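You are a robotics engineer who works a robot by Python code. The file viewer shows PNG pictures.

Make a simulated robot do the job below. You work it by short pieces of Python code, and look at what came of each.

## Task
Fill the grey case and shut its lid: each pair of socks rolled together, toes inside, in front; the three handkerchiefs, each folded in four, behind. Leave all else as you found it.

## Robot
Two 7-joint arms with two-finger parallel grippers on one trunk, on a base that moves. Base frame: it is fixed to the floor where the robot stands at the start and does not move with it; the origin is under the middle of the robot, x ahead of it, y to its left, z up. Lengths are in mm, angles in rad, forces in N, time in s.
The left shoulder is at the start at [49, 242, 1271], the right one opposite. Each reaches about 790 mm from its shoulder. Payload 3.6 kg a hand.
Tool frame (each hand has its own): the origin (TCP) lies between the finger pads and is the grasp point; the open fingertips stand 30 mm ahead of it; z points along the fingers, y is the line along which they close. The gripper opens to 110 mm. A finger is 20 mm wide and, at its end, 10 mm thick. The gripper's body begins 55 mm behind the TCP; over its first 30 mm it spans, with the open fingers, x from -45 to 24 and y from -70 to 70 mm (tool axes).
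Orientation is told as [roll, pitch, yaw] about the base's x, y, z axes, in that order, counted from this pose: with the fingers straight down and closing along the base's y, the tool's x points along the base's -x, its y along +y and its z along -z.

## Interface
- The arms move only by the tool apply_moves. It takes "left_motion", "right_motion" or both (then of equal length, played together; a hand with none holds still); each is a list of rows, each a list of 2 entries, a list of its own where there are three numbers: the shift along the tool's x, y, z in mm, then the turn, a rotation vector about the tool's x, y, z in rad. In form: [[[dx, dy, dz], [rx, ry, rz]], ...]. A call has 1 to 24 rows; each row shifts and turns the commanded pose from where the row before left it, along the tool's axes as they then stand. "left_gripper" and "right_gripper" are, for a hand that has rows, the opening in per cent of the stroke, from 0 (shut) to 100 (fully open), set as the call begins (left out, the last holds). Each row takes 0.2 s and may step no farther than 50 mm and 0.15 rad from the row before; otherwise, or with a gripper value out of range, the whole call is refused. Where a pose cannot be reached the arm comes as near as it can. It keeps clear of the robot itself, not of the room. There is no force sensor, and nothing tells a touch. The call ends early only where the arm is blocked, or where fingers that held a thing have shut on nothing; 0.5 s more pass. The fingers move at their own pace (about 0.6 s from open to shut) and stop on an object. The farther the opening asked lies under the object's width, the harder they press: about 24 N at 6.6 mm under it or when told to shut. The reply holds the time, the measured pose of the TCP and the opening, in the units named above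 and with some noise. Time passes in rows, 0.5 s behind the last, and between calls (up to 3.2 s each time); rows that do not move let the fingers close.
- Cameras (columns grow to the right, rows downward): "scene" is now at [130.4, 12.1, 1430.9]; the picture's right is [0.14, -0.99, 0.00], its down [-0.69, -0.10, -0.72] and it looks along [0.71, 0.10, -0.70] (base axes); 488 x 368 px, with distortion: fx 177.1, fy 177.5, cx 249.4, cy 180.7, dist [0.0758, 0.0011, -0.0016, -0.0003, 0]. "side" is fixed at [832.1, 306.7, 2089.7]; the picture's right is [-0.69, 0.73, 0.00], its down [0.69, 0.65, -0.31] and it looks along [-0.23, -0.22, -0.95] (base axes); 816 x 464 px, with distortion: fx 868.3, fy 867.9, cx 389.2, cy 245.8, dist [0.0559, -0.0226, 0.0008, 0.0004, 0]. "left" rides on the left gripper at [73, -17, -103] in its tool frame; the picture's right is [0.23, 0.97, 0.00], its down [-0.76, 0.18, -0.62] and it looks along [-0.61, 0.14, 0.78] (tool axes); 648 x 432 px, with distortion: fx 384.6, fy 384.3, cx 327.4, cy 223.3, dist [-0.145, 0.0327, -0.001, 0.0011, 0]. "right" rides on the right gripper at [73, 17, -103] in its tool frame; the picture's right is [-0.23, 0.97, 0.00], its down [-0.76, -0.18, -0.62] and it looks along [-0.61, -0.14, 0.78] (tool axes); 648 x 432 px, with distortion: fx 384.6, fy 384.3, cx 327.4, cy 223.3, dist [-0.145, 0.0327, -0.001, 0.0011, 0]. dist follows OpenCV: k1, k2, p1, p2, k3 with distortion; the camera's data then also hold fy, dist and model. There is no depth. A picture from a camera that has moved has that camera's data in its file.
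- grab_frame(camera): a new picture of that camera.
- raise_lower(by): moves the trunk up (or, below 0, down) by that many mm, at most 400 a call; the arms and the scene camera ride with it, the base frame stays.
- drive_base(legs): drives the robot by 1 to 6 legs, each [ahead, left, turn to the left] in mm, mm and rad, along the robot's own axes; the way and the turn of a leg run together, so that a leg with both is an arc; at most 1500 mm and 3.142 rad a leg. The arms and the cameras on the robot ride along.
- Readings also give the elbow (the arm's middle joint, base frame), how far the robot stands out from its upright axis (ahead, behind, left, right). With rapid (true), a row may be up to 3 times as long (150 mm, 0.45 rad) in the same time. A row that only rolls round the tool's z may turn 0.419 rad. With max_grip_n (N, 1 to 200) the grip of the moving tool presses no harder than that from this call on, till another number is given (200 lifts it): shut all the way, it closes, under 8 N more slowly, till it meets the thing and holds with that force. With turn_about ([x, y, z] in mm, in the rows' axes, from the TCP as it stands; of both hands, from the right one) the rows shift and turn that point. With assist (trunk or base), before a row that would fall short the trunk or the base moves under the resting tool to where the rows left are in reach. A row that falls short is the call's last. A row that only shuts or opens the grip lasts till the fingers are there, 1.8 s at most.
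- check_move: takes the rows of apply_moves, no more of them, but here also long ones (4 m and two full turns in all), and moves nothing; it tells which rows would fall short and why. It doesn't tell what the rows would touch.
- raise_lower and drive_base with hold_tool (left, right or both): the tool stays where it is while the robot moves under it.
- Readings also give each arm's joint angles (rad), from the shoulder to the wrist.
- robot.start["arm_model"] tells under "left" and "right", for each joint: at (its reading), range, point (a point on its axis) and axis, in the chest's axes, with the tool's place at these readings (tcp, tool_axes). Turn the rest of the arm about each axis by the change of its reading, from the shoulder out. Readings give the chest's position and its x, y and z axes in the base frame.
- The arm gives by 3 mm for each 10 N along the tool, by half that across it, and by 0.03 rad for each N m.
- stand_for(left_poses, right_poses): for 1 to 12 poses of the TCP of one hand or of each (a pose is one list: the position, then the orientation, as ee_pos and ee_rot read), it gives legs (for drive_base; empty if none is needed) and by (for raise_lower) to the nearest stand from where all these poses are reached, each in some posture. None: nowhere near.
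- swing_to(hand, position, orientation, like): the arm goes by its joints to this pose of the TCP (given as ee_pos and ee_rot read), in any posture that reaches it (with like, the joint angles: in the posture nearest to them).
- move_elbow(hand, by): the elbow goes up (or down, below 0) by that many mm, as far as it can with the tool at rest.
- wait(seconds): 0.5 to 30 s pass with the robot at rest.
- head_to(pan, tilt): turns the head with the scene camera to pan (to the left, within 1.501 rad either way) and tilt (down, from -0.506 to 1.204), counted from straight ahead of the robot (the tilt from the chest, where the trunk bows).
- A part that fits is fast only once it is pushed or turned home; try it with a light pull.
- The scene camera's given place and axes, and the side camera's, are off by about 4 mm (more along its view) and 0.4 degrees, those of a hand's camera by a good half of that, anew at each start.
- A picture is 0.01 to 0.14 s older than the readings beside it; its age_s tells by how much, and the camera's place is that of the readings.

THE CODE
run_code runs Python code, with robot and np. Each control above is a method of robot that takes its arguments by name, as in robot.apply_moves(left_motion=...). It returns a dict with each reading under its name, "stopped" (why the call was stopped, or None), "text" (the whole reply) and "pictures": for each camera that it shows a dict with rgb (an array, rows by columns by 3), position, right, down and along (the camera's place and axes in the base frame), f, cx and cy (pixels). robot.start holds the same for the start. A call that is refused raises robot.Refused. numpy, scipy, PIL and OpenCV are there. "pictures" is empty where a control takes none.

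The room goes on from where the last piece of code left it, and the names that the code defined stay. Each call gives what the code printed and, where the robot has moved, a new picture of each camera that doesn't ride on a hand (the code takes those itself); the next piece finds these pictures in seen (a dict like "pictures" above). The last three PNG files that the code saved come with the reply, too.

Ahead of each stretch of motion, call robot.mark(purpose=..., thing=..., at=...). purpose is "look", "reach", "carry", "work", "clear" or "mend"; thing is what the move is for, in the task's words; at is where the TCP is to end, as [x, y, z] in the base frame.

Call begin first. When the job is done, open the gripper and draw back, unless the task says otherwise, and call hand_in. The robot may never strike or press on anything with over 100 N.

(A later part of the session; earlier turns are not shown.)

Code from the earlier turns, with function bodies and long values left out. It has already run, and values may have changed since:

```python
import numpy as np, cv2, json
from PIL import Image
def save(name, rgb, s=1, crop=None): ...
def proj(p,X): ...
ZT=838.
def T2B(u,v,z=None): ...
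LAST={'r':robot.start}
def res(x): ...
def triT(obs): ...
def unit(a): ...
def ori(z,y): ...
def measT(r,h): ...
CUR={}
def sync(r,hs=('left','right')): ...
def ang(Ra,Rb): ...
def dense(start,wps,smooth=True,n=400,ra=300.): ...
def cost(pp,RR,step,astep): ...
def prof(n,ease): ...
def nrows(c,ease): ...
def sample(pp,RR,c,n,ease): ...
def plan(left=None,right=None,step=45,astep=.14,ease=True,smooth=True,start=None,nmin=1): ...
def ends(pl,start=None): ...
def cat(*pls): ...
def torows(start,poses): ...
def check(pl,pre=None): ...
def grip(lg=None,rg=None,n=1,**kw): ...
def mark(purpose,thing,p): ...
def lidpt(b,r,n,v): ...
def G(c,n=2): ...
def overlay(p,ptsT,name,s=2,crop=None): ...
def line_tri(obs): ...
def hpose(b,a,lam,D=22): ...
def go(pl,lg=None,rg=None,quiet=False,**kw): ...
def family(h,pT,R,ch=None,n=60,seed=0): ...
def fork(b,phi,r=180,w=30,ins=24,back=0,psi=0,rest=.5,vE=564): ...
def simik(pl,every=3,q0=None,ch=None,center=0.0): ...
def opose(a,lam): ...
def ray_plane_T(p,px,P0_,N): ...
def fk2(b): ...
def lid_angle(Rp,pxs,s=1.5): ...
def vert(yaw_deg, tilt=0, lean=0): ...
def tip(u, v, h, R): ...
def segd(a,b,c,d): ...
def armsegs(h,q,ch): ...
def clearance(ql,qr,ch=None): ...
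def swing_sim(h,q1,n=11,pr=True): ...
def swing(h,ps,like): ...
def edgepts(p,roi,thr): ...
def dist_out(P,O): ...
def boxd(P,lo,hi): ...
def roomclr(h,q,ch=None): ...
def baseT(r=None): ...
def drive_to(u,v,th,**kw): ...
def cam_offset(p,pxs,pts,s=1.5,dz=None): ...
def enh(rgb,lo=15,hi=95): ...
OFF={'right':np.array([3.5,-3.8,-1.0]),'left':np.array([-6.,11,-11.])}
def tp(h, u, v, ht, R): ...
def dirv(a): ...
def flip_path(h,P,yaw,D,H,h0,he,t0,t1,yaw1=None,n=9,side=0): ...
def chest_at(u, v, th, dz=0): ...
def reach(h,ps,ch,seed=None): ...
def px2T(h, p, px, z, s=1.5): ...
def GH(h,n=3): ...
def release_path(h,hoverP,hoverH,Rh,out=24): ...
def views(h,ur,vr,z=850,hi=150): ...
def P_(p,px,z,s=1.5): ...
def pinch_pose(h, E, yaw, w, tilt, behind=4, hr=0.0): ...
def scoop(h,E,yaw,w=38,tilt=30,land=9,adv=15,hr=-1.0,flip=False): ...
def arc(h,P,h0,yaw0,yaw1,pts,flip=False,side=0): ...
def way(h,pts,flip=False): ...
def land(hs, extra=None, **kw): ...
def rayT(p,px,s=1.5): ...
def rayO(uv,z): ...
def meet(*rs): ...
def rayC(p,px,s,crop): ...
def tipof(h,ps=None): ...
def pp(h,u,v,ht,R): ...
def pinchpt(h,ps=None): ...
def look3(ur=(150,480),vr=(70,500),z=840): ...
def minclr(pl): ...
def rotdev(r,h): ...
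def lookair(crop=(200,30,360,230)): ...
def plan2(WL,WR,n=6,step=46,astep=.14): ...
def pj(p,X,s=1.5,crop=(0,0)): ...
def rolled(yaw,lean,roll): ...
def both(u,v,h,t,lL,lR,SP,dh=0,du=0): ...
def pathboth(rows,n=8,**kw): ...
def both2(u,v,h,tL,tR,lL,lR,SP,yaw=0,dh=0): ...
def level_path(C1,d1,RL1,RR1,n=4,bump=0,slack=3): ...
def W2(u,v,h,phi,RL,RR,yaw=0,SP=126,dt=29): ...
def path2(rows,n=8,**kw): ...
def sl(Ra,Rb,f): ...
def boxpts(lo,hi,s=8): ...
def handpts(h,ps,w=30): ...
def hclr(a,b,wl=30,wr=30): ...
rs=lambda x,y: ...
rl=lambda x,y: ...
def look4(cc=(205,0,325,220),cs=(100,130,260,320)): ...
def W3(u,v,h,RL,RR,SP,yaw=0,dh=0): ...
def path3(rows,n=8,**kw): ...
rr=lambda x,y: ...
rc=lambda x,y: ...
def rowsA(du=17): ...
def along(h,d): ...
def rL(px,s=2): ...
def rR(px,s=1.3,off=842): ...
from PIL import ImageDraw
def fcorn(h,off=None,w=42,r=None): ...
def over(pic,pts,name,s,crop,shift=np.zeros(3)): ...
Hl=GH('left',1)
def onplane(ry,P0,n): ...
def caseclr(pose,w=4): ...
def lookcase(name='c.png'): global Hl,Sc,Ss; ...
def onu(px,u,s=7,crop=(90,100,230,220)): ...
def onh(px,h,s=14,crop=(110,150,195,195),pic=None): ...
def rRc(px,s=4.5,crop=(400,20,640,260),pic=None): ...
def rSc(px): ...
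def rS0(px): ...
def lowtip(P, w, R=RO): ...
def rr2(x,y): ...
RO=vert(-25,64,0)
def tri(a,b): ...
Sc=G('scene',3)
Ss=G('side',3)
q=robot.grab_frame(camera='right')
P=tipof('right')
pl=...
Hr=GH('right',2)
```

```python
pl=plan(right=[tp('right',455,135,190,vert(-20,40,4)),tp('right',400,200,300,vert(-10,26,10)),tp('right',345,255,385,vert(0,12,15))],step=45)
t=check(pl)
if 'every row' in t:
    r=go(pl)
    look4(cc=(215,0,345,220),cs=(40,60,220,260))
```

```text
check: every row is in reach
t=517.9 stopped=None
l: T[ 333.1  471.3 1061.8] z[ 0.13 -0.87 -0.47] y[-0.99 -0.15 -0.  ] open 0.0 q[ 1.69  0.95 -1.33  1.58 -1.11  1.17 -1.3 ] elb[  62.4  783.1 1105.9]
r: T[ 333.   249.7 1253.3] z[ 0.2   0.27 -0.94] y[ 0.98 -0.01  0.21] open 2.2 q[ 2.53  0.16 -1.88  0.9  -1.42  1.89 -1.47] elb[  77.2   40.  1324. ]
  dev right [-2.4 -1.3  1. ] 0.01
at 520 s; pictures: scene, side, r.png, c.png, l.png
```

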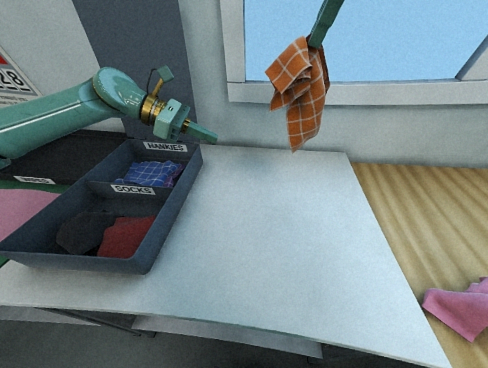

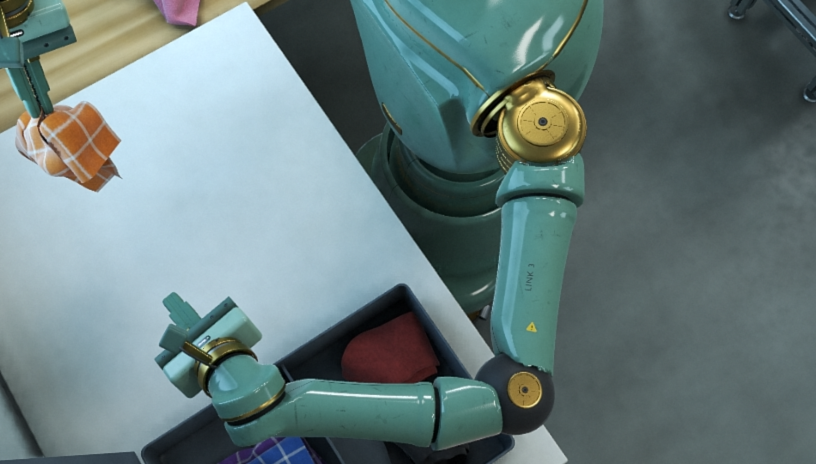

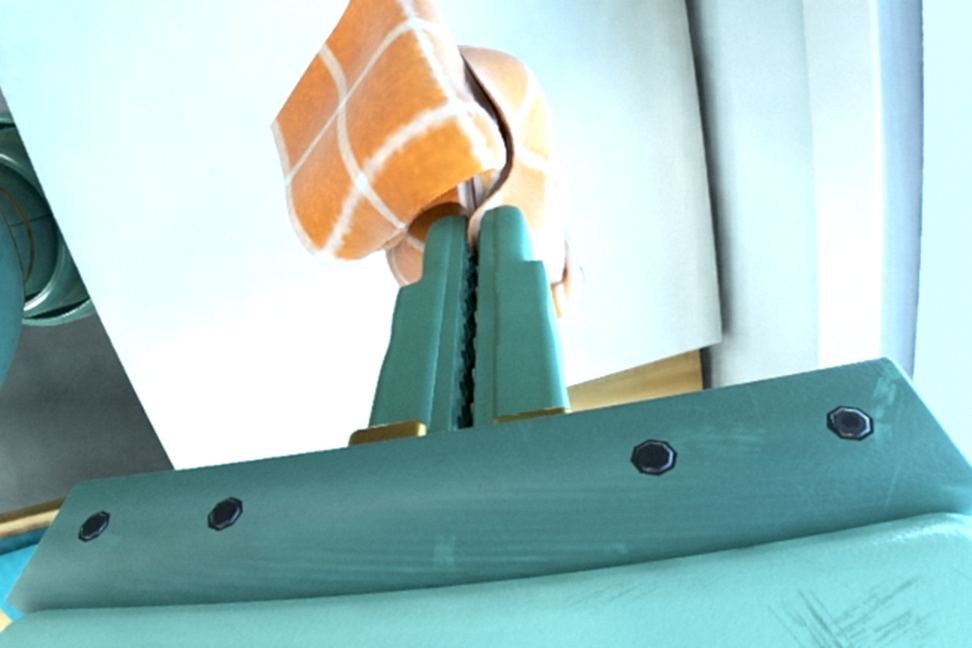

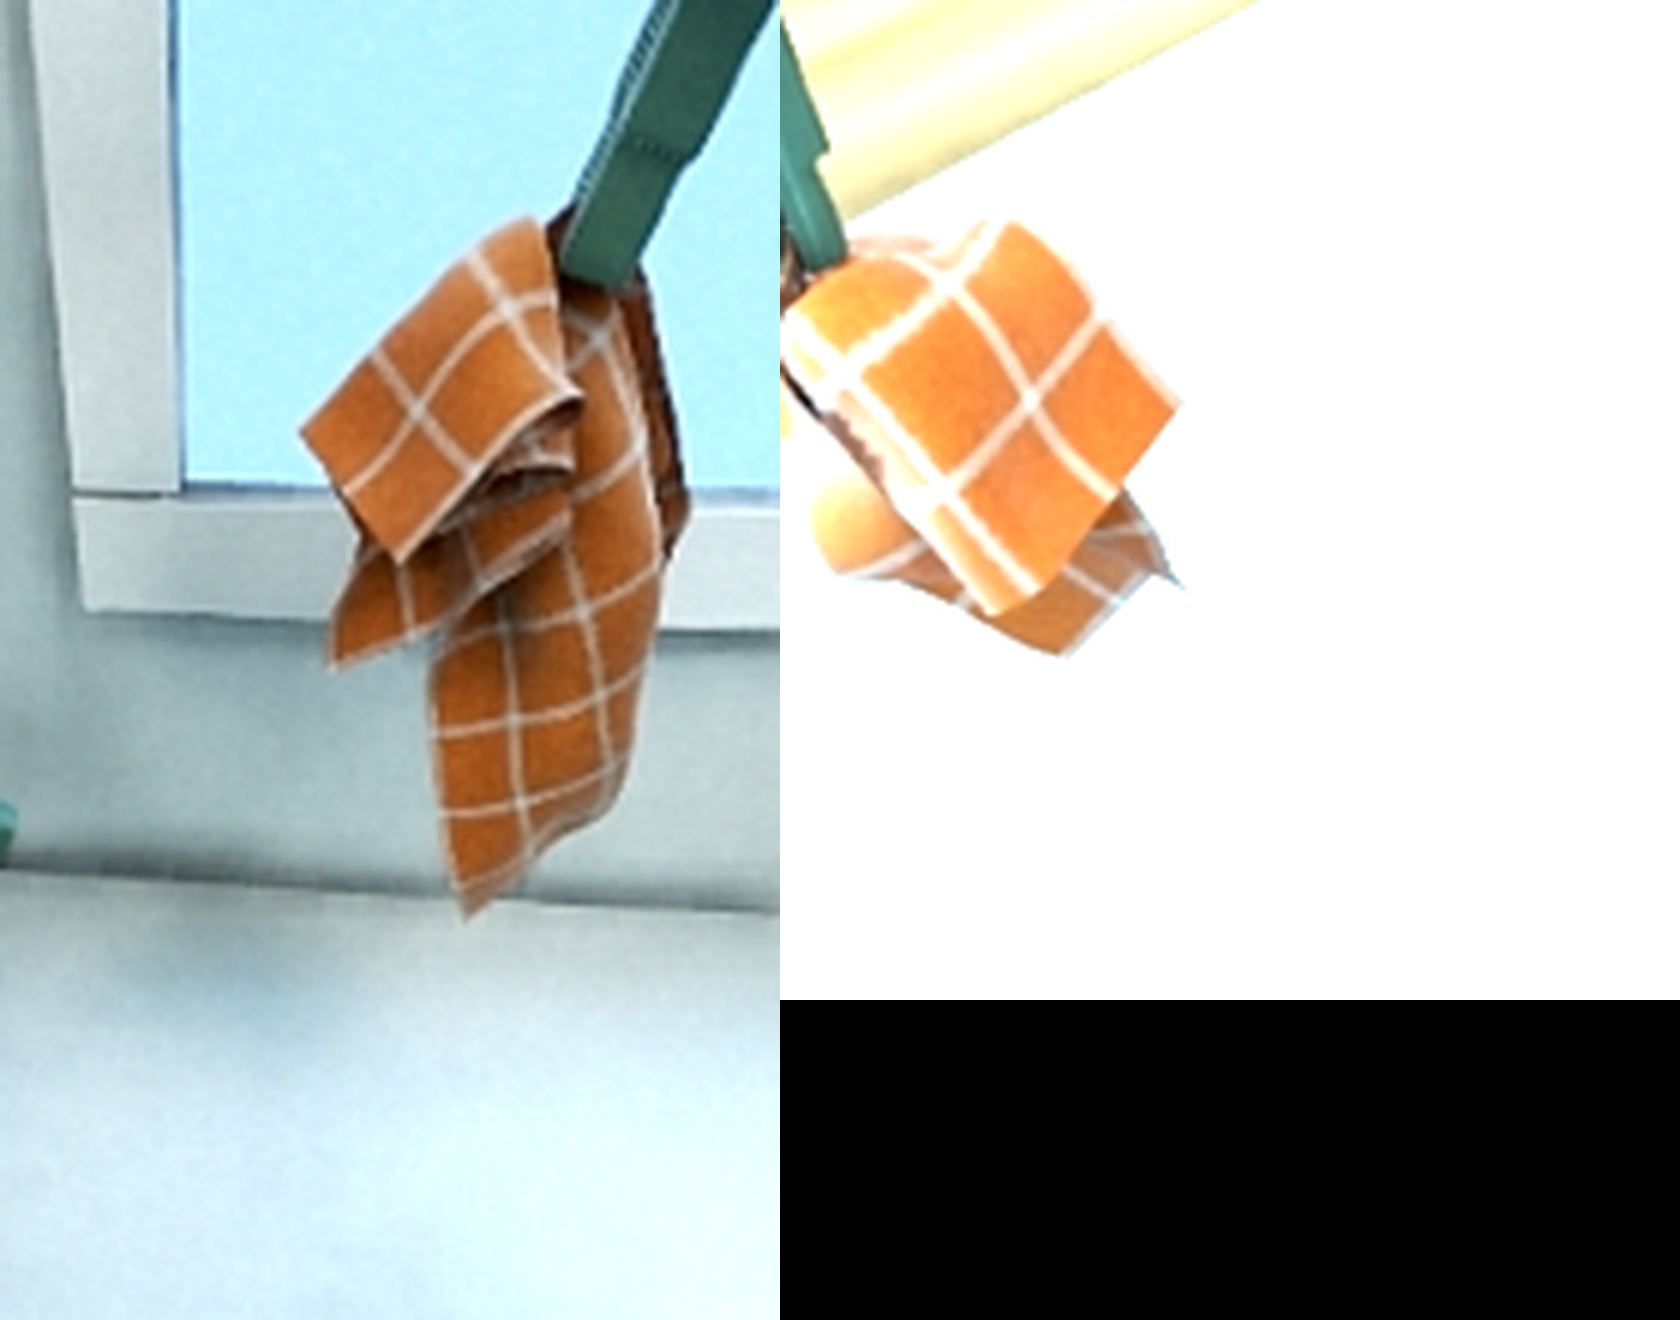

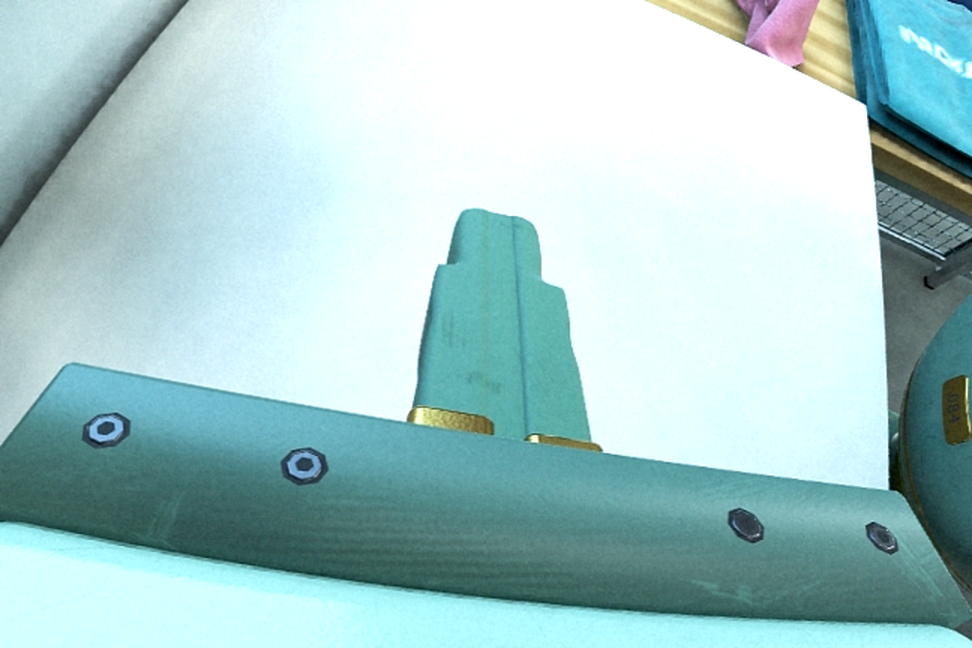

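```python
for n,a in [('A',(400,560)),('B',(332,668)),('C',(468,918))]:
    for b in [(1180,402),(1183,588),(1062,656)]:
        X,e=meet(rc(*a),rs(*b))
        if e[0]<6:print(n,b,X,e)
cs=(50,90,140,210);save('s.png',enh(Ss['rgb'],20,230),9,cs)
save('c.png',enh(Sc['rgb'],10,200),10,(255,60,335,160))
```

```text
A (1180, 402) [283.6 302.  331.4] [1.0, 1.0]
B (1183, 588) [306.8 320.1 288.7] [0.2, 0.2]
B (1062, 656) [339.  317.5 276.8] [3.5, 3.5]
C (1183, 588) [312.7 259.5 183.6] [3.7, 3.7]
C (1062, 656) [349.4 250.6 160. ] [0.4, 0.4]
at 520 s; pictures: s.png, c.png
```

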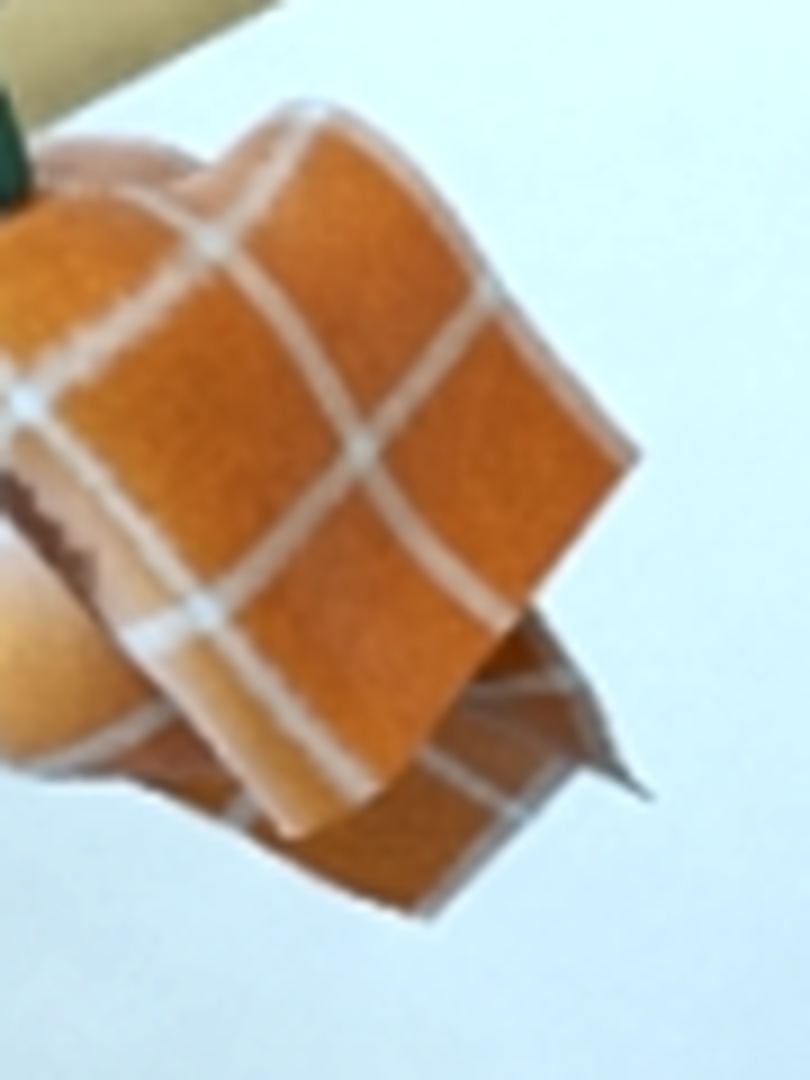

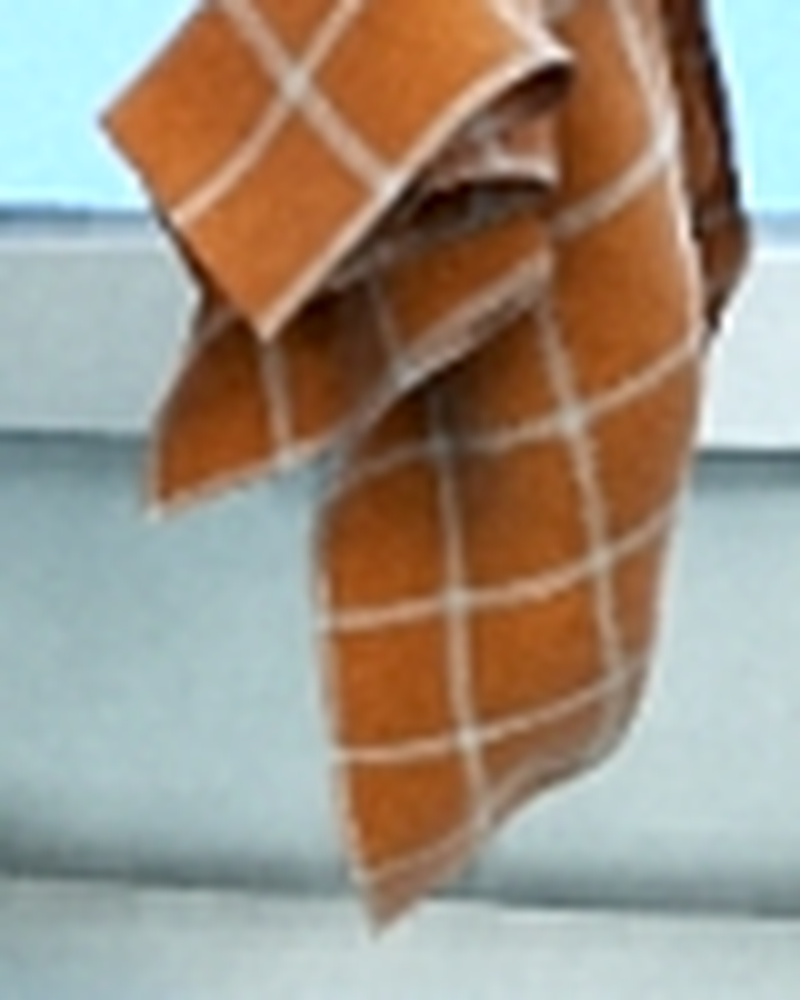

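```python
cc=(255,60,335,160)
def t2(a,b):return meet(rayC(Sc,a,10,cc),rayC(Ss,b,9,cs))
print('B',t2((152,517),(657,801)))
for n,a,bs in [('w1',(287,460),[(585,690),(600,725),(575,675)]),('w2',(400,385),[(530,600),(545,630)]),('p1',(205,330),[(580,765),(560,755),(540,745)]),('x',(272,340),[(520,690),(480,690)]),('A',(264,338),[(642,456)]),('Ap',(178,222),[(510,628)]),('Aw',(388,190),[(488,288)])]:
    for b in bs:print(n,b,t2(a,b))
```

```text
B (array([305.6, 321.4, 287.8]), [1.0, 1.0])
w1 (585, 690) (array([306.5, 300.4, 296.6]), [6.7, 6.7])
w1 (600, 725) (array([307.7, 302.4, 295. ]), [9.1, 9.1])
w1 (575, 675) (array([306.4, 299.4, 297.3]), [5.6, 5.6])
w2 (530, 600) (array([306.1, 285.5, 308.6]), [12.0, 12.0])
w2 (545, 630) (array([306.7, 287.3, 307.4]), [14.1, 14.1])
p1 (580, 765) (array([311.2, 320. , 317.9]), [7.7, 7.7])
p1 (560, 755) (array([312.5, 318.9, 318.1]), [6.5, 6.5])
p1 (540, 745) (array([313.8, 317.8, 318.4]), [5.2, 5.2])
x (520, 690) (array([312.6, 306.3, 316.3]), [7.1, 7.1])
x (480, 690) (array([316.7, 304.8, 315.7]), [5.6, 5.6])
A (642, 456) (array([282.5, 302.6, 330.9]), [0.7, 0.7])
Ap (510, 628) (array([307.3, 320.1, 341.3]), [0.1, 0.1])
Aw (488, 288) (array([287.3, 284.4, 352.7]), [1.0, 1.0])
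at 520 s; pictures: none, as the robot has not moved
```

```python
im=Image.open('s.png').convert('RGB');d=ImageDraw.Draw(im)
B=np.array([306,321,288+ZT])
for n,a,col in [('B',(152,517),'red'),('w1',(287,460),'lime'),('w2',(400,385),'cyan'),('p1',(205,330),'yellow'),('x',(272,340),'magenta')]:
    o,dd=rayC(Sc,a,10,cc)
    for u in range(285,345,10):
        X=o+dd*(u-o[0])/dd[0];x,y=(proj(Ss,T2B(*X))[0]+.5-np.array(cs[:2]))*9
        d.ellipse([x-3,y-3,x+3,y+3],fill=col);d.text((x+4,y-12),str(u),fill=col)
    print(n,[(u,round(np.linalg.norm(o+dd*(u-o[0])/dd[0]-B),1)) for u in range(285,345,10)])
im.crop((300,480,810,1000)).resize((1020,1040),Image.LANCZOS).save('s2.png')
```

```text
B [(285, np.float64(22.9)), (295, np.float64(12.1)), (305, np.float64(1.3)), (315, np.float64(9.7)), (325, np.float64(20.6)), (335, np.float64(31.5))]
w1 [(285, np.float64(38.6)), (295, np.float64(32.5)), (305, np.float64(29.2)), (315, np.float64(29.7)), (325, np.float64(33.8)), (335, np.float64(40.5))]
w2 [(285, np.float64(59.1)), (295, np.float64(55.2)), (305, np.float64(53.2)), (315, np.float64(53.2)), (325, np.float64(55.4)), (335, np.float64(59.5))]
p1 [(285, np.float64(48.1)), (295, np.float64(41.6)), (305, np.float64(36.9)), (315, np.float64(34.8)), (325, np.float64(35.9)), (335, np.float64(39.8))]
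x [(285, np.float64(50.3)), (295, np.float64(44.3)), (305, np.float64(40.2)), (315, np.float64(38.7)), (325, np.float64(40.0)), (335, np.float64(43.8))]
at 520 s; pictures: s2.png
```

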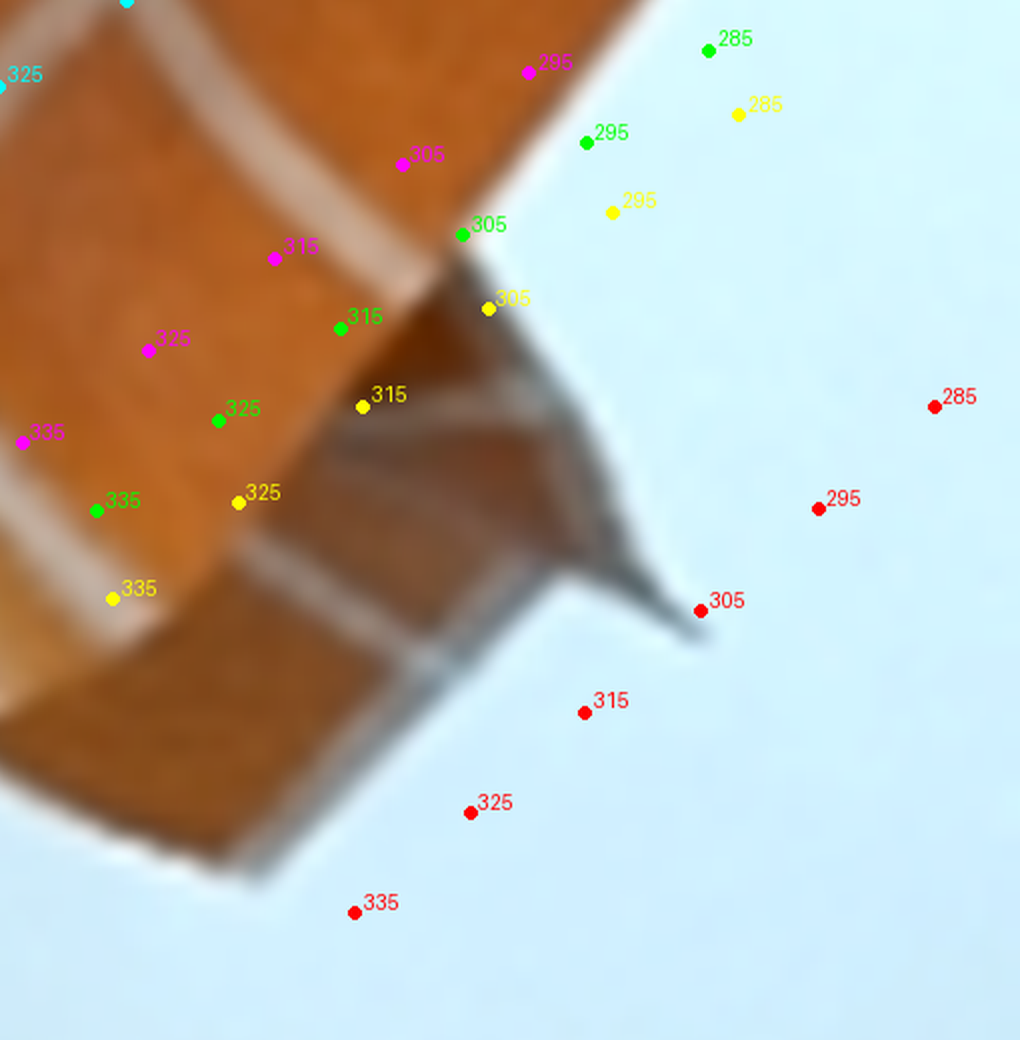

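```python
zB=unit(np.array([0.06,-0.96,0.24]));yB=np.array([-0.9,0.1,0.36]);yB=unit(yB-zB*(yB@zB));RB=ori(zB,yB)
TB=np.array([310,300,300.])
mark('reach','orange handkerchief: free corner',TB+[0,0,ZT])
pl=plan(left=[tp('left',*(TB-58*zB),RB)],step=40)
t=check(pl);simik(pl,2);print([hclr(a,CUR['right'],44,4)[0] for a in pl['left']],caseclr(pl['left'][-1]))
simik({'left':pl['left']+[tp('left',*TB,RB)]},20)
```

```text
check: every row is in reach
l 0 [ 331.  461. 1069.] [ 1.65  0.93 -1.3   1.57 -1.05  1.16 -1.3 ] err 0.0 0.0 elb [  65.  781. 1100.]
l 2 [ 322.  429. 1091.] [ 1.53  0.89 -1.19  1.6  -0.83  1.05 -1.26] err 0.0 0.0 elb [  70.  772. 1075.]
l 4 [ 312.  397. 1112.] [ 1.4   0.82 -1.07  1.64 -0.63  0.9  -1.24] err 0.0 0.0 elb [  76.  758. 1044.]
l 6 [ 306.  372. 1128.] [ 1.29  0.74 -0.98  1.69 -0.48  0.79 -1.24] err 0.0 0.0 elb [  80.  740. 1016.]
[np.float64(243.5), np.float64(221.2), np.float64(199.9), np.float64(179.4), np.float64(159.8), np.float64(141.1), np.float64(132.2)] {'R': 85, 'L': 286, 'D': 107, 'B': 177, 'lid': 156}
l 0 [ 331.  461. 1069.] [ 1.65  0.93 -1.3   1.57 -1.05  1.16 -1.3 ] err 0.0 0.0 elb [  65.  781. 1100.]
l 7 [ 309.  316. 1142.] [ 1.36  0.62 -1.04  1.66 -0.5   0.66 -1.17] err 0.0 0.0 elb [ 108.  706. 1022.]
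at 520 s; pictures: scene, side
```

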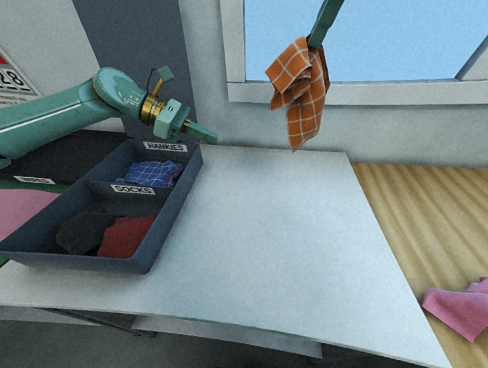

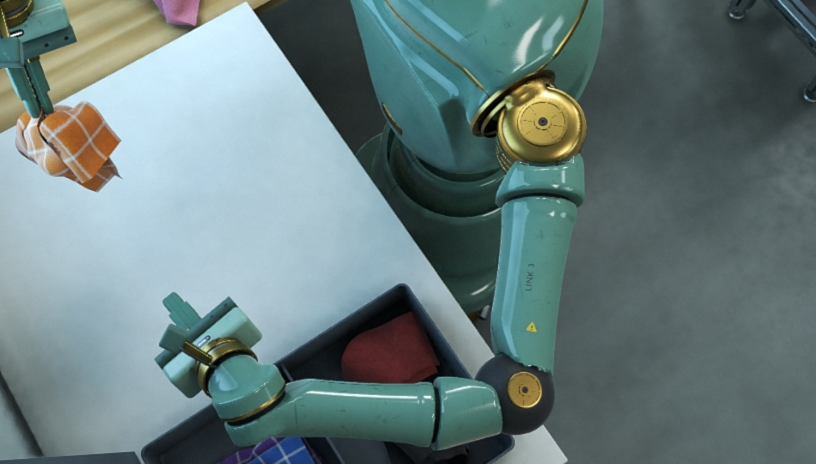

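```python
zB=unit(np.array([0.08,-0.99,0.05]));yB=np.array([-0.92,0.0,0.30]);yB=unit(yB-zB*(yB@zB));RB=ori(zB,yB)
TB=np.array([310,299,299.])
pl=plan(left=[tp('left',*(TB-58*zB),RB)],step=40)
t=check(pl);simik({'left':pl['left']+[tp('left',*TB,RB)]},2)
if 'every row' in t:
    r=go(pl,lg=44)
    look4(cc=(215,40,345,160),cs=(40,80,200,260));save('l.png',enh(Hl['rgb'],10,200),3,(130,0,530,300))
```

```text
check: every row is in reach
l 0 [ 330.  460. 1072.] [ 1.67  0.93 -1.3   1.58 -1.06  1.15 -1.28] err 0.0 0.0 elb [  65.  781. 1102.]
l 2 [ 318.  421. 1104.] [ 1.58  0.89 -1.2   1.63 -0.88  1.01 -1.17] err 0.0 0.0 elb [  72.  772. 1086.]
l 4 [ 307.  383. 1136.] [ 1.49  0.83 -1.11  1.7  -0.71  0.83 -1.08] err 0.0 0.0 elb [  82.  758. 1066.]
l 6 [ 309.  316. 1147.] [ 1.52  0.67 -1.15  1.68 -0.71  0.65 -0.97] err 0.0 0.0 elb [ 112.  718. 1064.]
t=521.7 stopped=None
l: T[ 304.8  373.8 1143. ] z[ 0.08 -1.    0.05] y[-0.95 -0.06  0.31] open 44.3 q[ 1.48  0.81 -1.1   1.71 -0.66  0.78 -1.06] elb[  84.9  753.6 1061. ]
r: T[ 333.4  249.4 1252.9] z[ 0.21  0.27 -0.94] y[ 0.98 -0.01  0.21] open 2.2 q[ 2.53  0.16 -1.88  0.9  -1.42  1.89 -1.47] elb[  77.1   40.3 1323.1]
at 522 s; pictures: scene, side, r.png, c.png, l.png
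```

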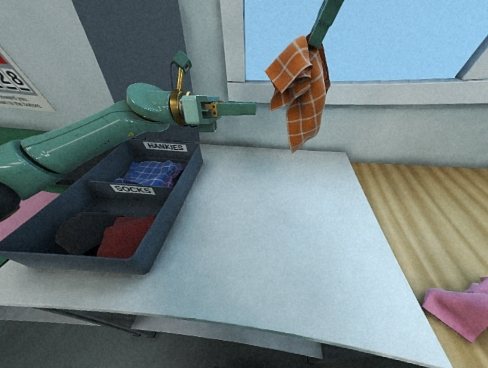

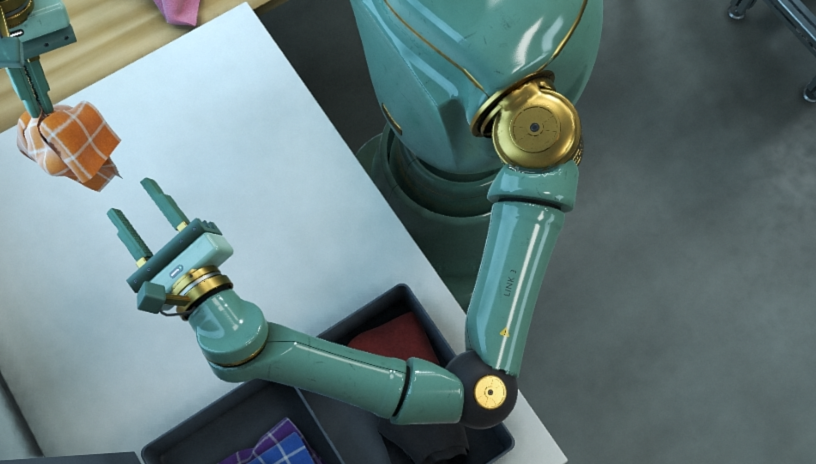

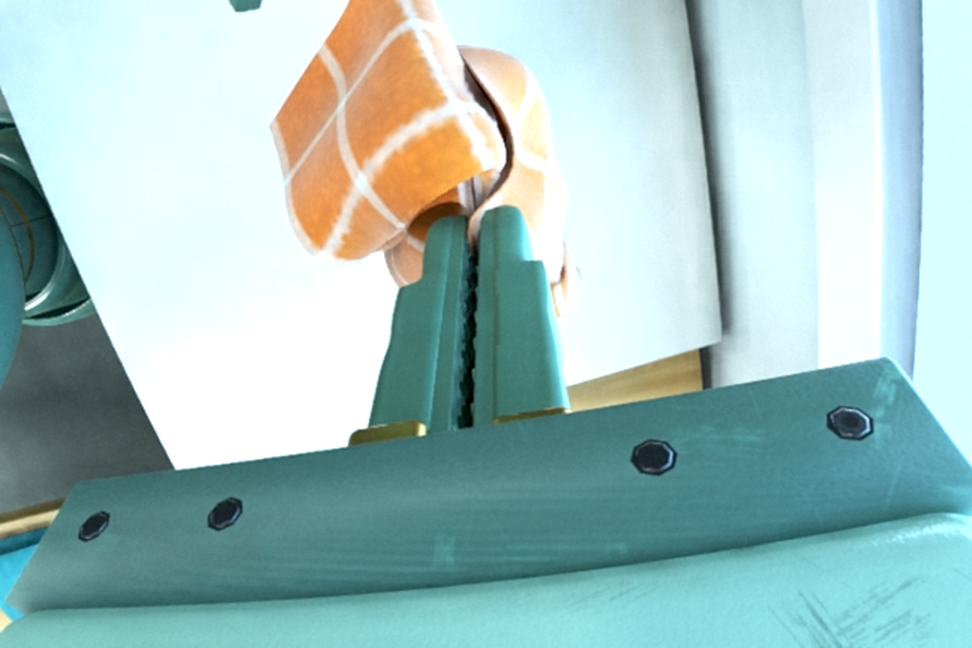

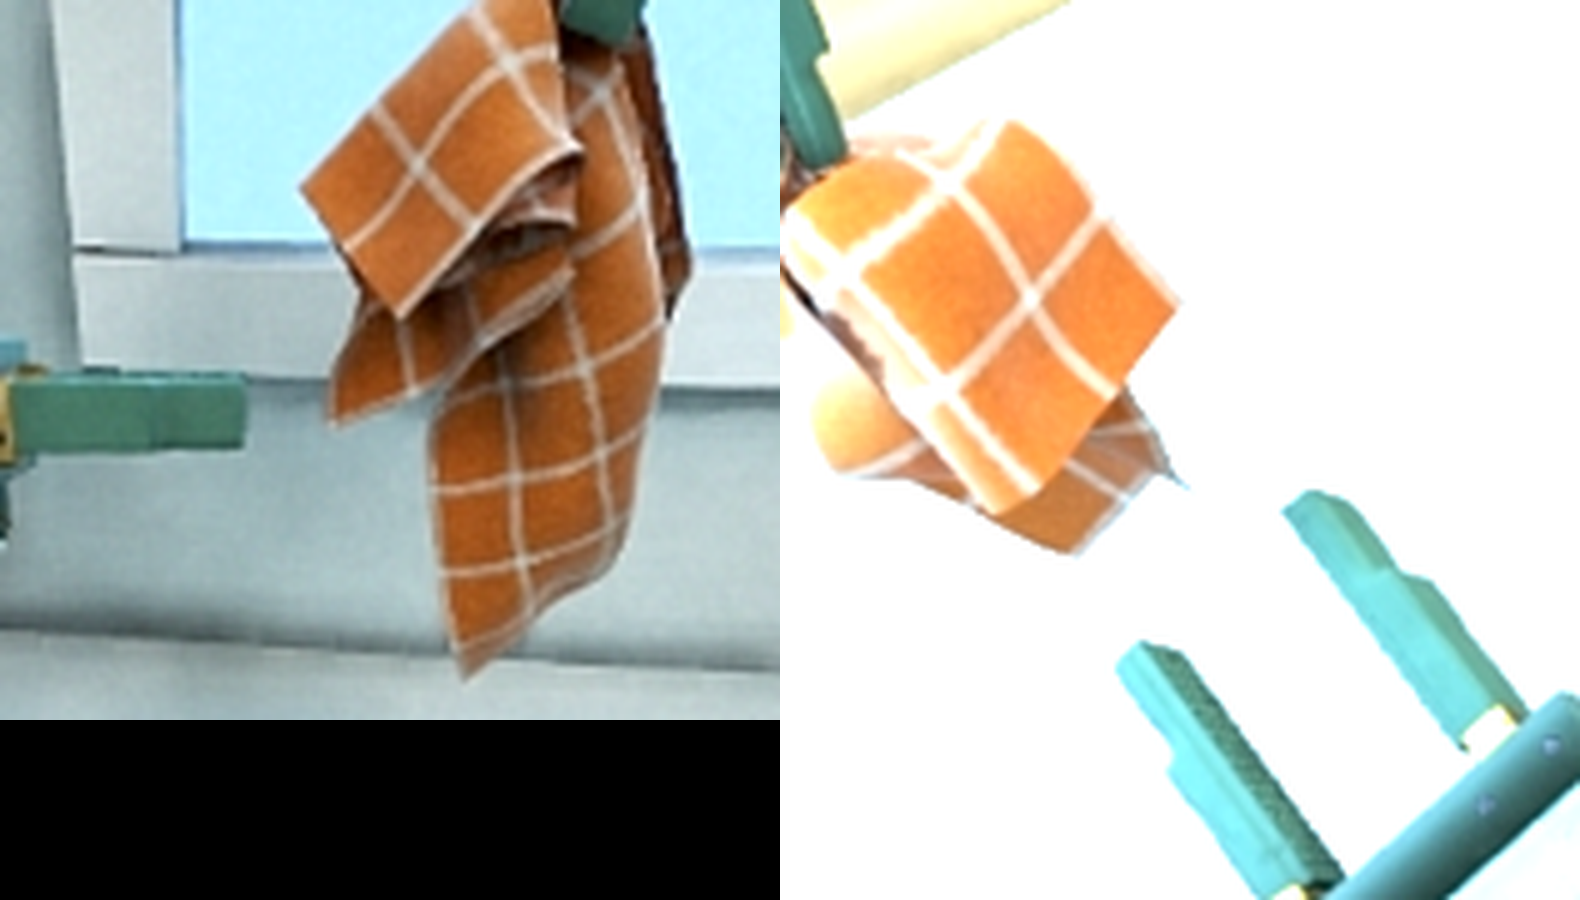

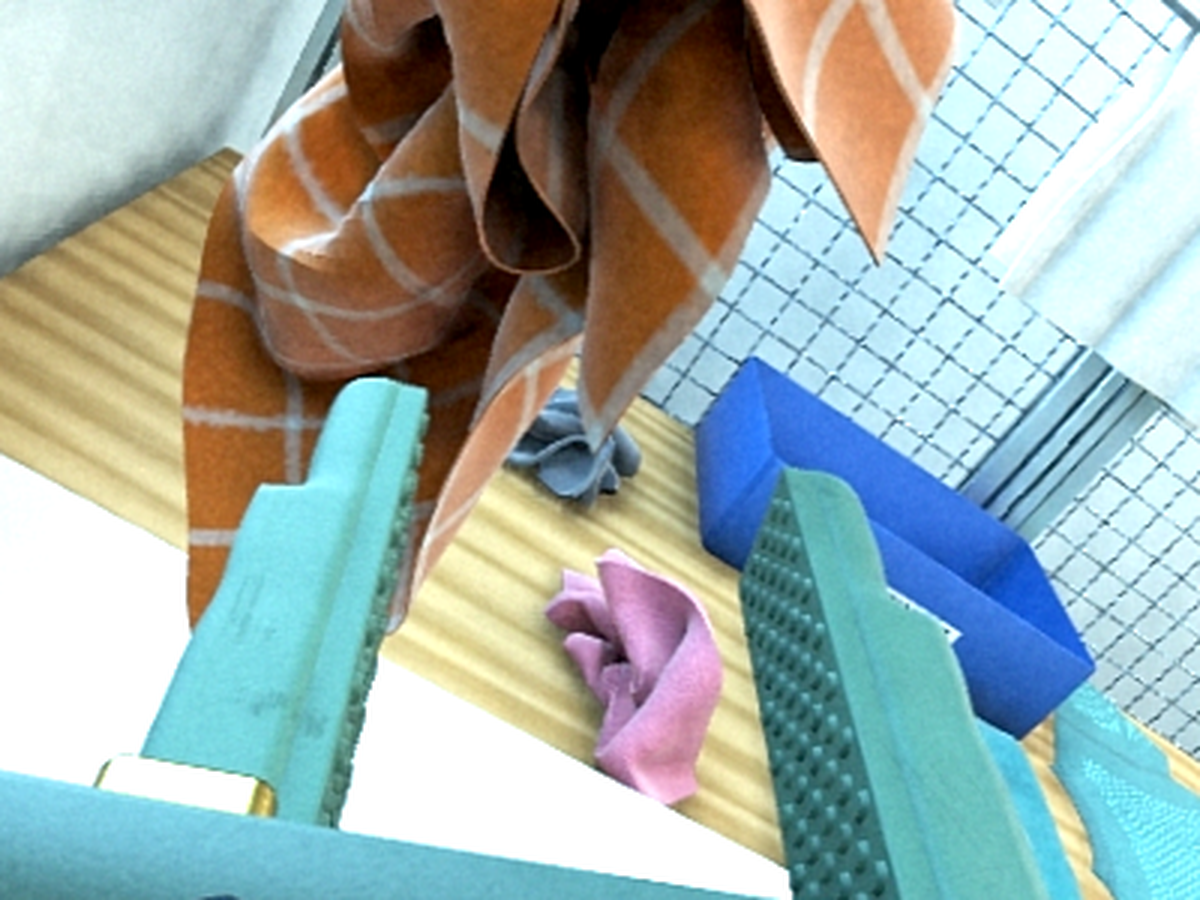

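```python
cL=(130,0,530,300)
def rl3(x,y):
    o,d=rayC(Hl,(x,y),3,cL);return o+OFF['left'],d
p,R=measT(LAST['r'],'left');T0=p+30*R[:,2]+OFF['left']
def tool(X):return (R.T@(X+[0,0,ZT]-T0)).round(1)
X,e=meet(rc(245,410),rs(1297,500));print('front finger outer-ish',X,e,tool(X))
X,e=meet(rc(331,425),rs(1188,488));print('B fixed',X,e,tool(X))
X,e=meet(rc(331,425),rl3(595,450));print('B scene+left',X,e,tool(X))
X,e=meet(rs(1188,488),rl3(595,450));print('B side+left',X,e,tool(X))
X,e=meet(rc(412,392),rl3(718,280));print('w1',X,e,tool(X))
X,e=meet(rc(400,318),rl3(878,262));print('A',X,e,tool(X))
o,d=rl3(530,272)
for v in (325,315,305,295,285):
    X=o+d*(v-o[1])/d[1]-[0,0,ZT];print('loop?',X.round(),tool(X),(proj(Sc,T2B(*(X+[0,0,ZT])))[0]+.5-[215,40])*6)
o,d=rl3(600,135)
for v in (325,315,305):
    X=o+d*(v-o[1])/d[1]-[0,0,ZT];print('p1?',X.round(),tool(X))
```

```text
front finger outer-ish [284.8 346.8 302.9] [2.0, 2.0] [ 0.3 23.4  8.7]
B fixed [305.9 320.7 289.2] [0.0, 0.0] [-8.   0.8 35.7]
B scene+left [303.3 324.6 280.3] [10.0, 10.0] [-17.    0.2  31.2]
B side+left [301.7 310.4 266.3] [5.5, 5.5] [-31.7  -1.7  44.6]
w1 [293.3 296.4 302.8] [3.0, 3.0] [-0.6 18.5 59.5]
A [274.7 304.5 326.1] [7.2, 7.2] [16.3 42.8 51.1]
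loop? [323. 325. 291.] [ -0.7 -15.5  32.9] [321.01730036 398.12377449]
loop? [323. 315. 288.] [ -4.1 -15.3  42.7] [348.73983649 407.79268181]
loop? [322. 305. 286.] [ -7.5 -15.   52.5] [376.37341215 417.37430854]
loop? [322. 295. 283.] [-11.  -14.7  62.3] [403.92755117 426.87255418]
loop? [321. 285. 280.] [-14.4 -14.5  72.1] [431.41158371 436.29123806]
p1? [325. 325. 314.] [22.  -9.6 34.1]
p1? [324. 315. 313.] [19.8 -9.  44. ]
p1? [324. 305. 312.] [17.6 -8.4 53.8]
at 522 s; pictures: none, as the robot has not moved
```

```python
OFF['left']=np.array([-1,4.5,-10.5])
p,R=CUR['left']
pl={'left':[(p+R@np.array([-1,3,8.]),R),(p+R@np.array([-2,5,24.]),R),(p+R@np.array([-2,5,39.]),R),(p+R@np.array([-2,5,48.]),R)]}
r=go(pl,lg=30)
look4(cc=(215,40,345,160),cs=(40,80,200,260));save('l.png',enh(Hl['rgb'],10,200),3,(130,0,530,300))
```

```text
t=523.5 stopped=None
l: T[ 302.9  325.1 1145.6] z[ 0.08 -1.    0.05] y[-0.95 -0.06  0.31] open 30.4 q[ 1.52  0.7  -1.14  1.72 -0.7   0.65 -0.98] elb[ 105.8  727.9 1062.9]
r: T[ 333.4  249.5 1253.1] z[ 0.21  0.27 -0.94] y[ 0.98 -0.01  0.21] open 2.2 q[ 2.53  0.16 -1.88  0.9  -1.42  1.89 -1.47] elb[  77.    40.1 1324.1]
at 524 s; pictures: scene, side, r.png, c.png, l.png
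```

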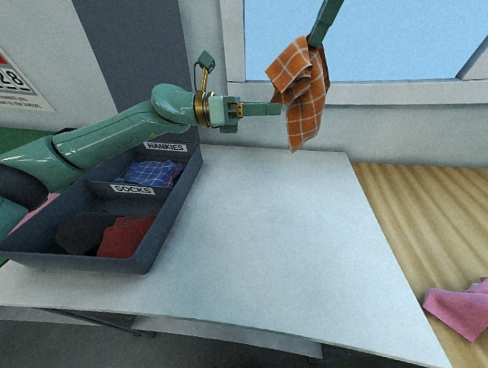

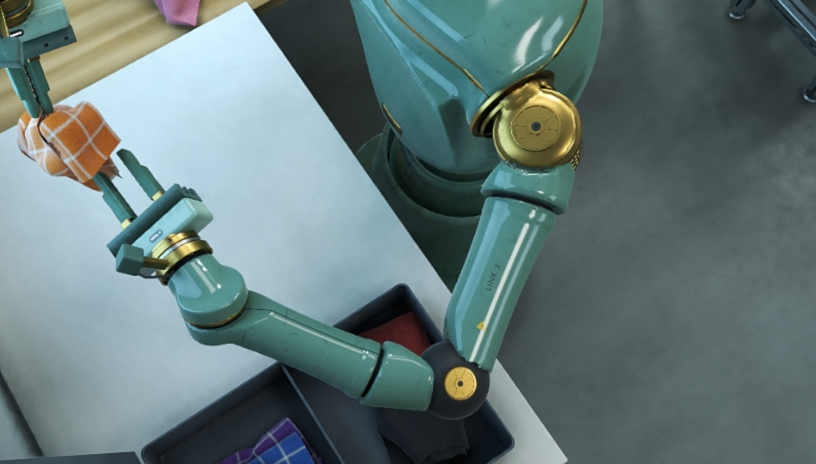

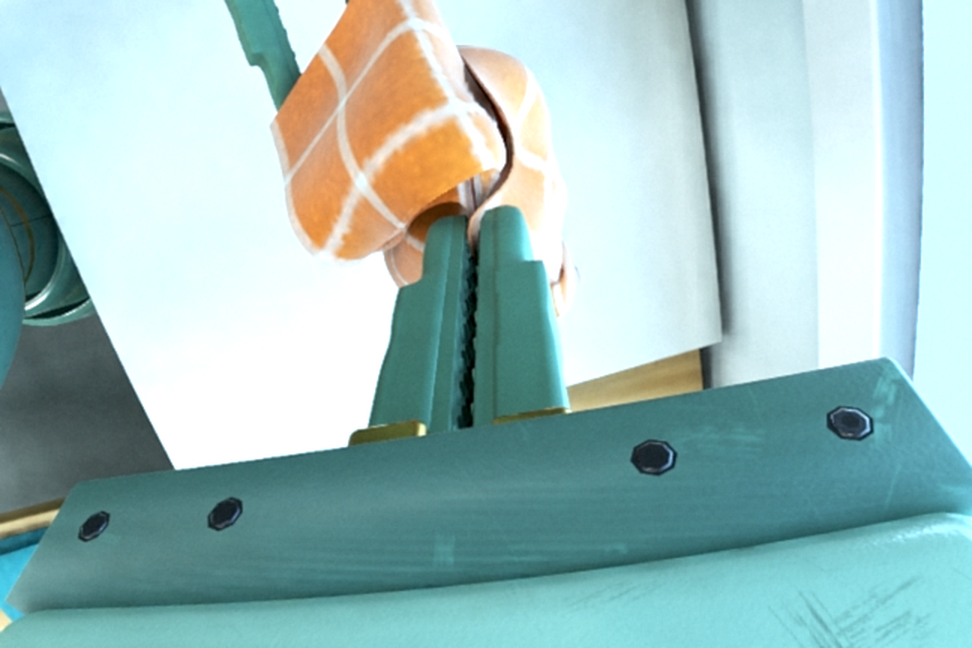

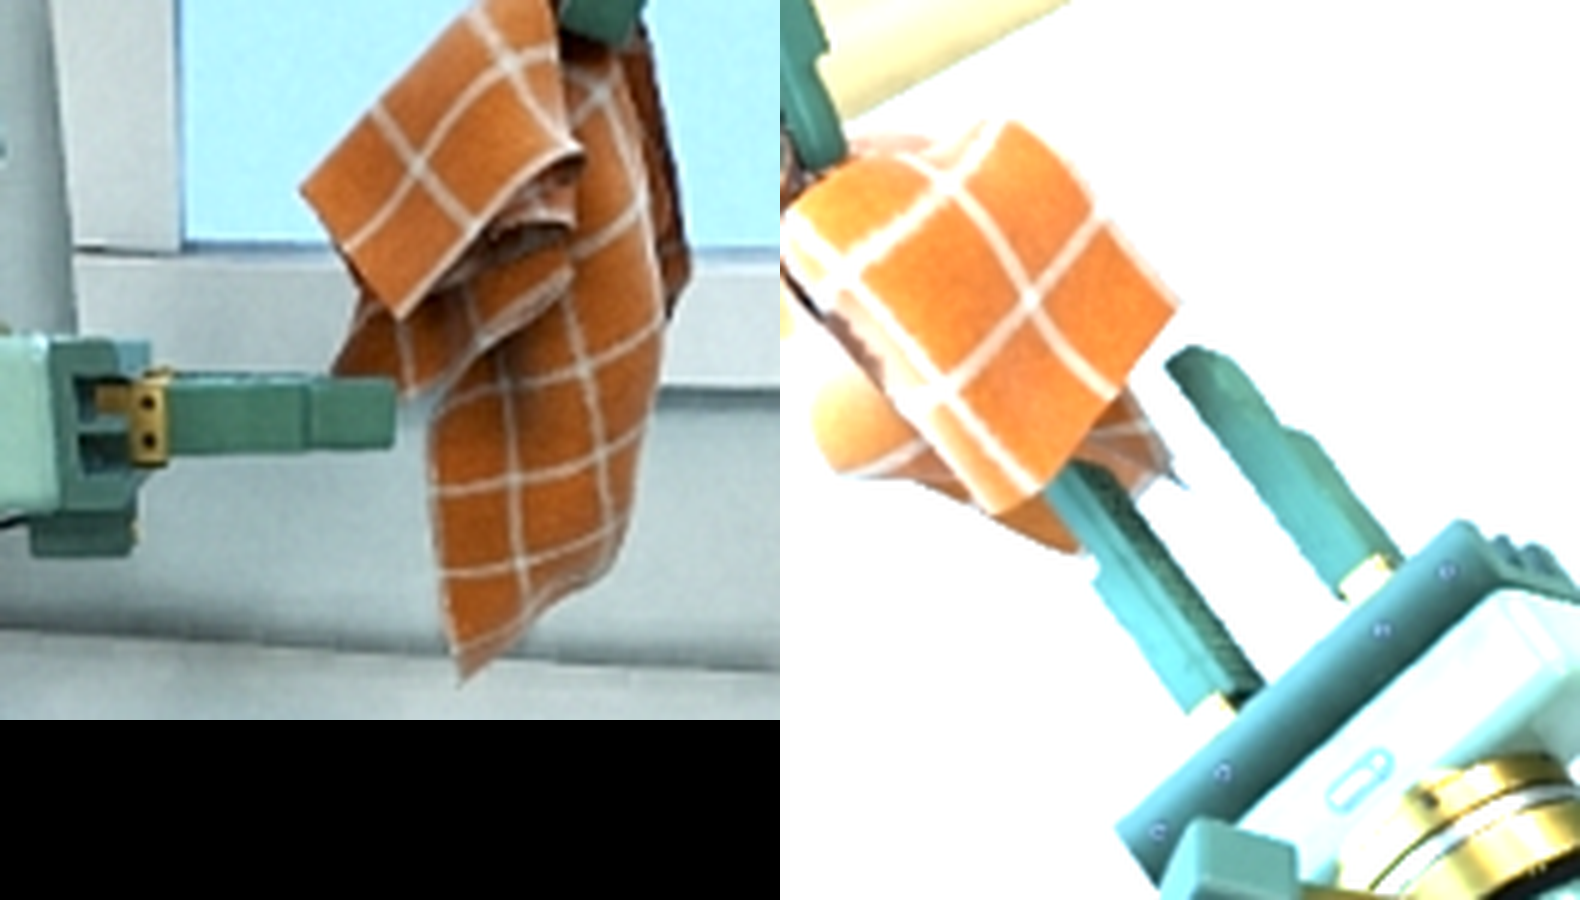

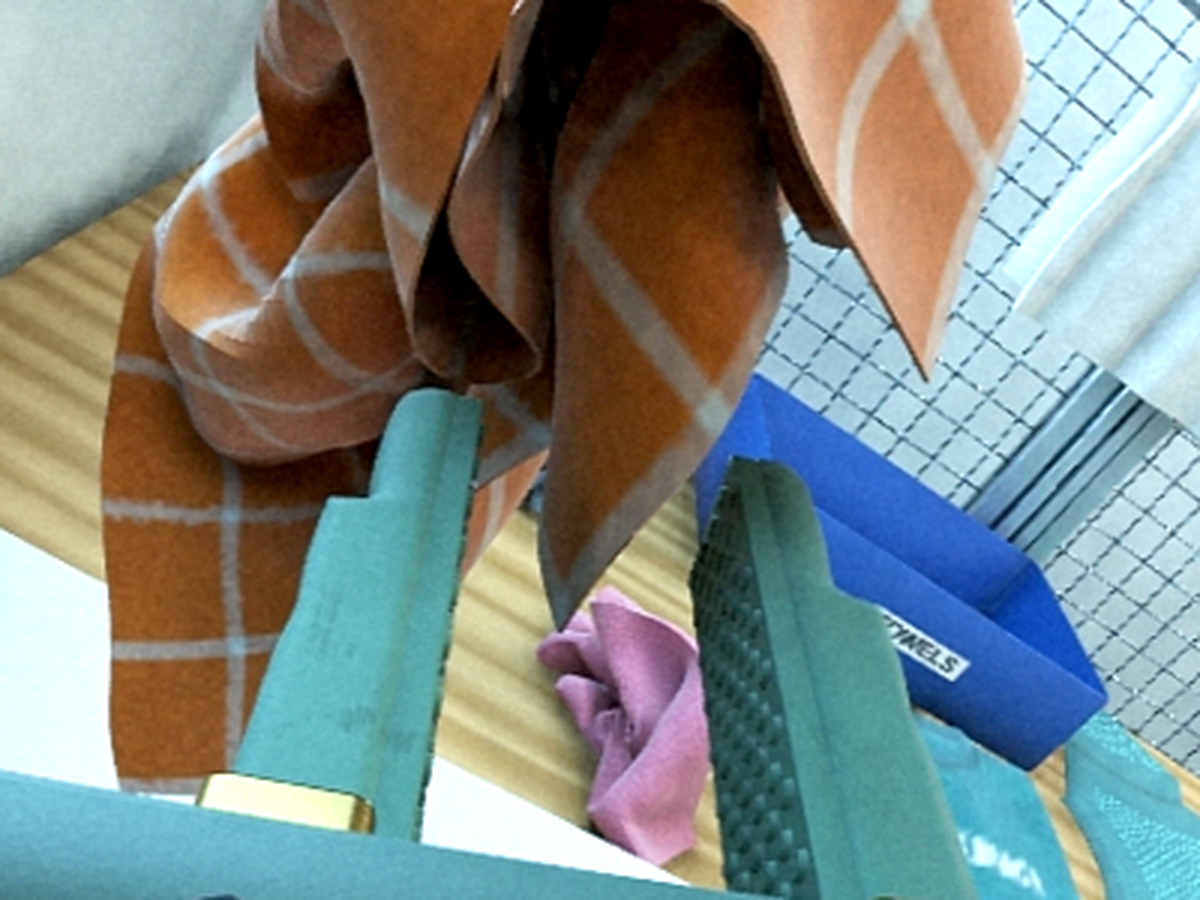

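```python
p,R=CUR['left']
r=go({'left':[(p+R@np.array([2.5,0,2.]),R)]*2},lg=0)
Hl=GH('left',1);save('l.png',enh(Hl['rgb'],10,200),3,(130,0,530,300))
```

```text
t=524.0 stopped=None
l: T[ 303.7  323.9 1148.1] z[ 0.08 -1.    0.05] y[-0.95 -0.06  0.31] open 1.8 q[ 1.53  0.7  -1.15  1.71 -0.7   0.65 -0.97] elb[ 107.3  726.2 1064.9]
r: T[ 333.4  249.3 1253.1] z[ 0.21  0.27 -0.94] y[ 0.98 -0.01  0.21] open 2.2 q[ 2.53  0.16 -1.88  0.9  -1.42  1.89 -1.47] elb[  77.2   40.2 1322.9]
at 524 s; pictures: scene, side, l.png
```

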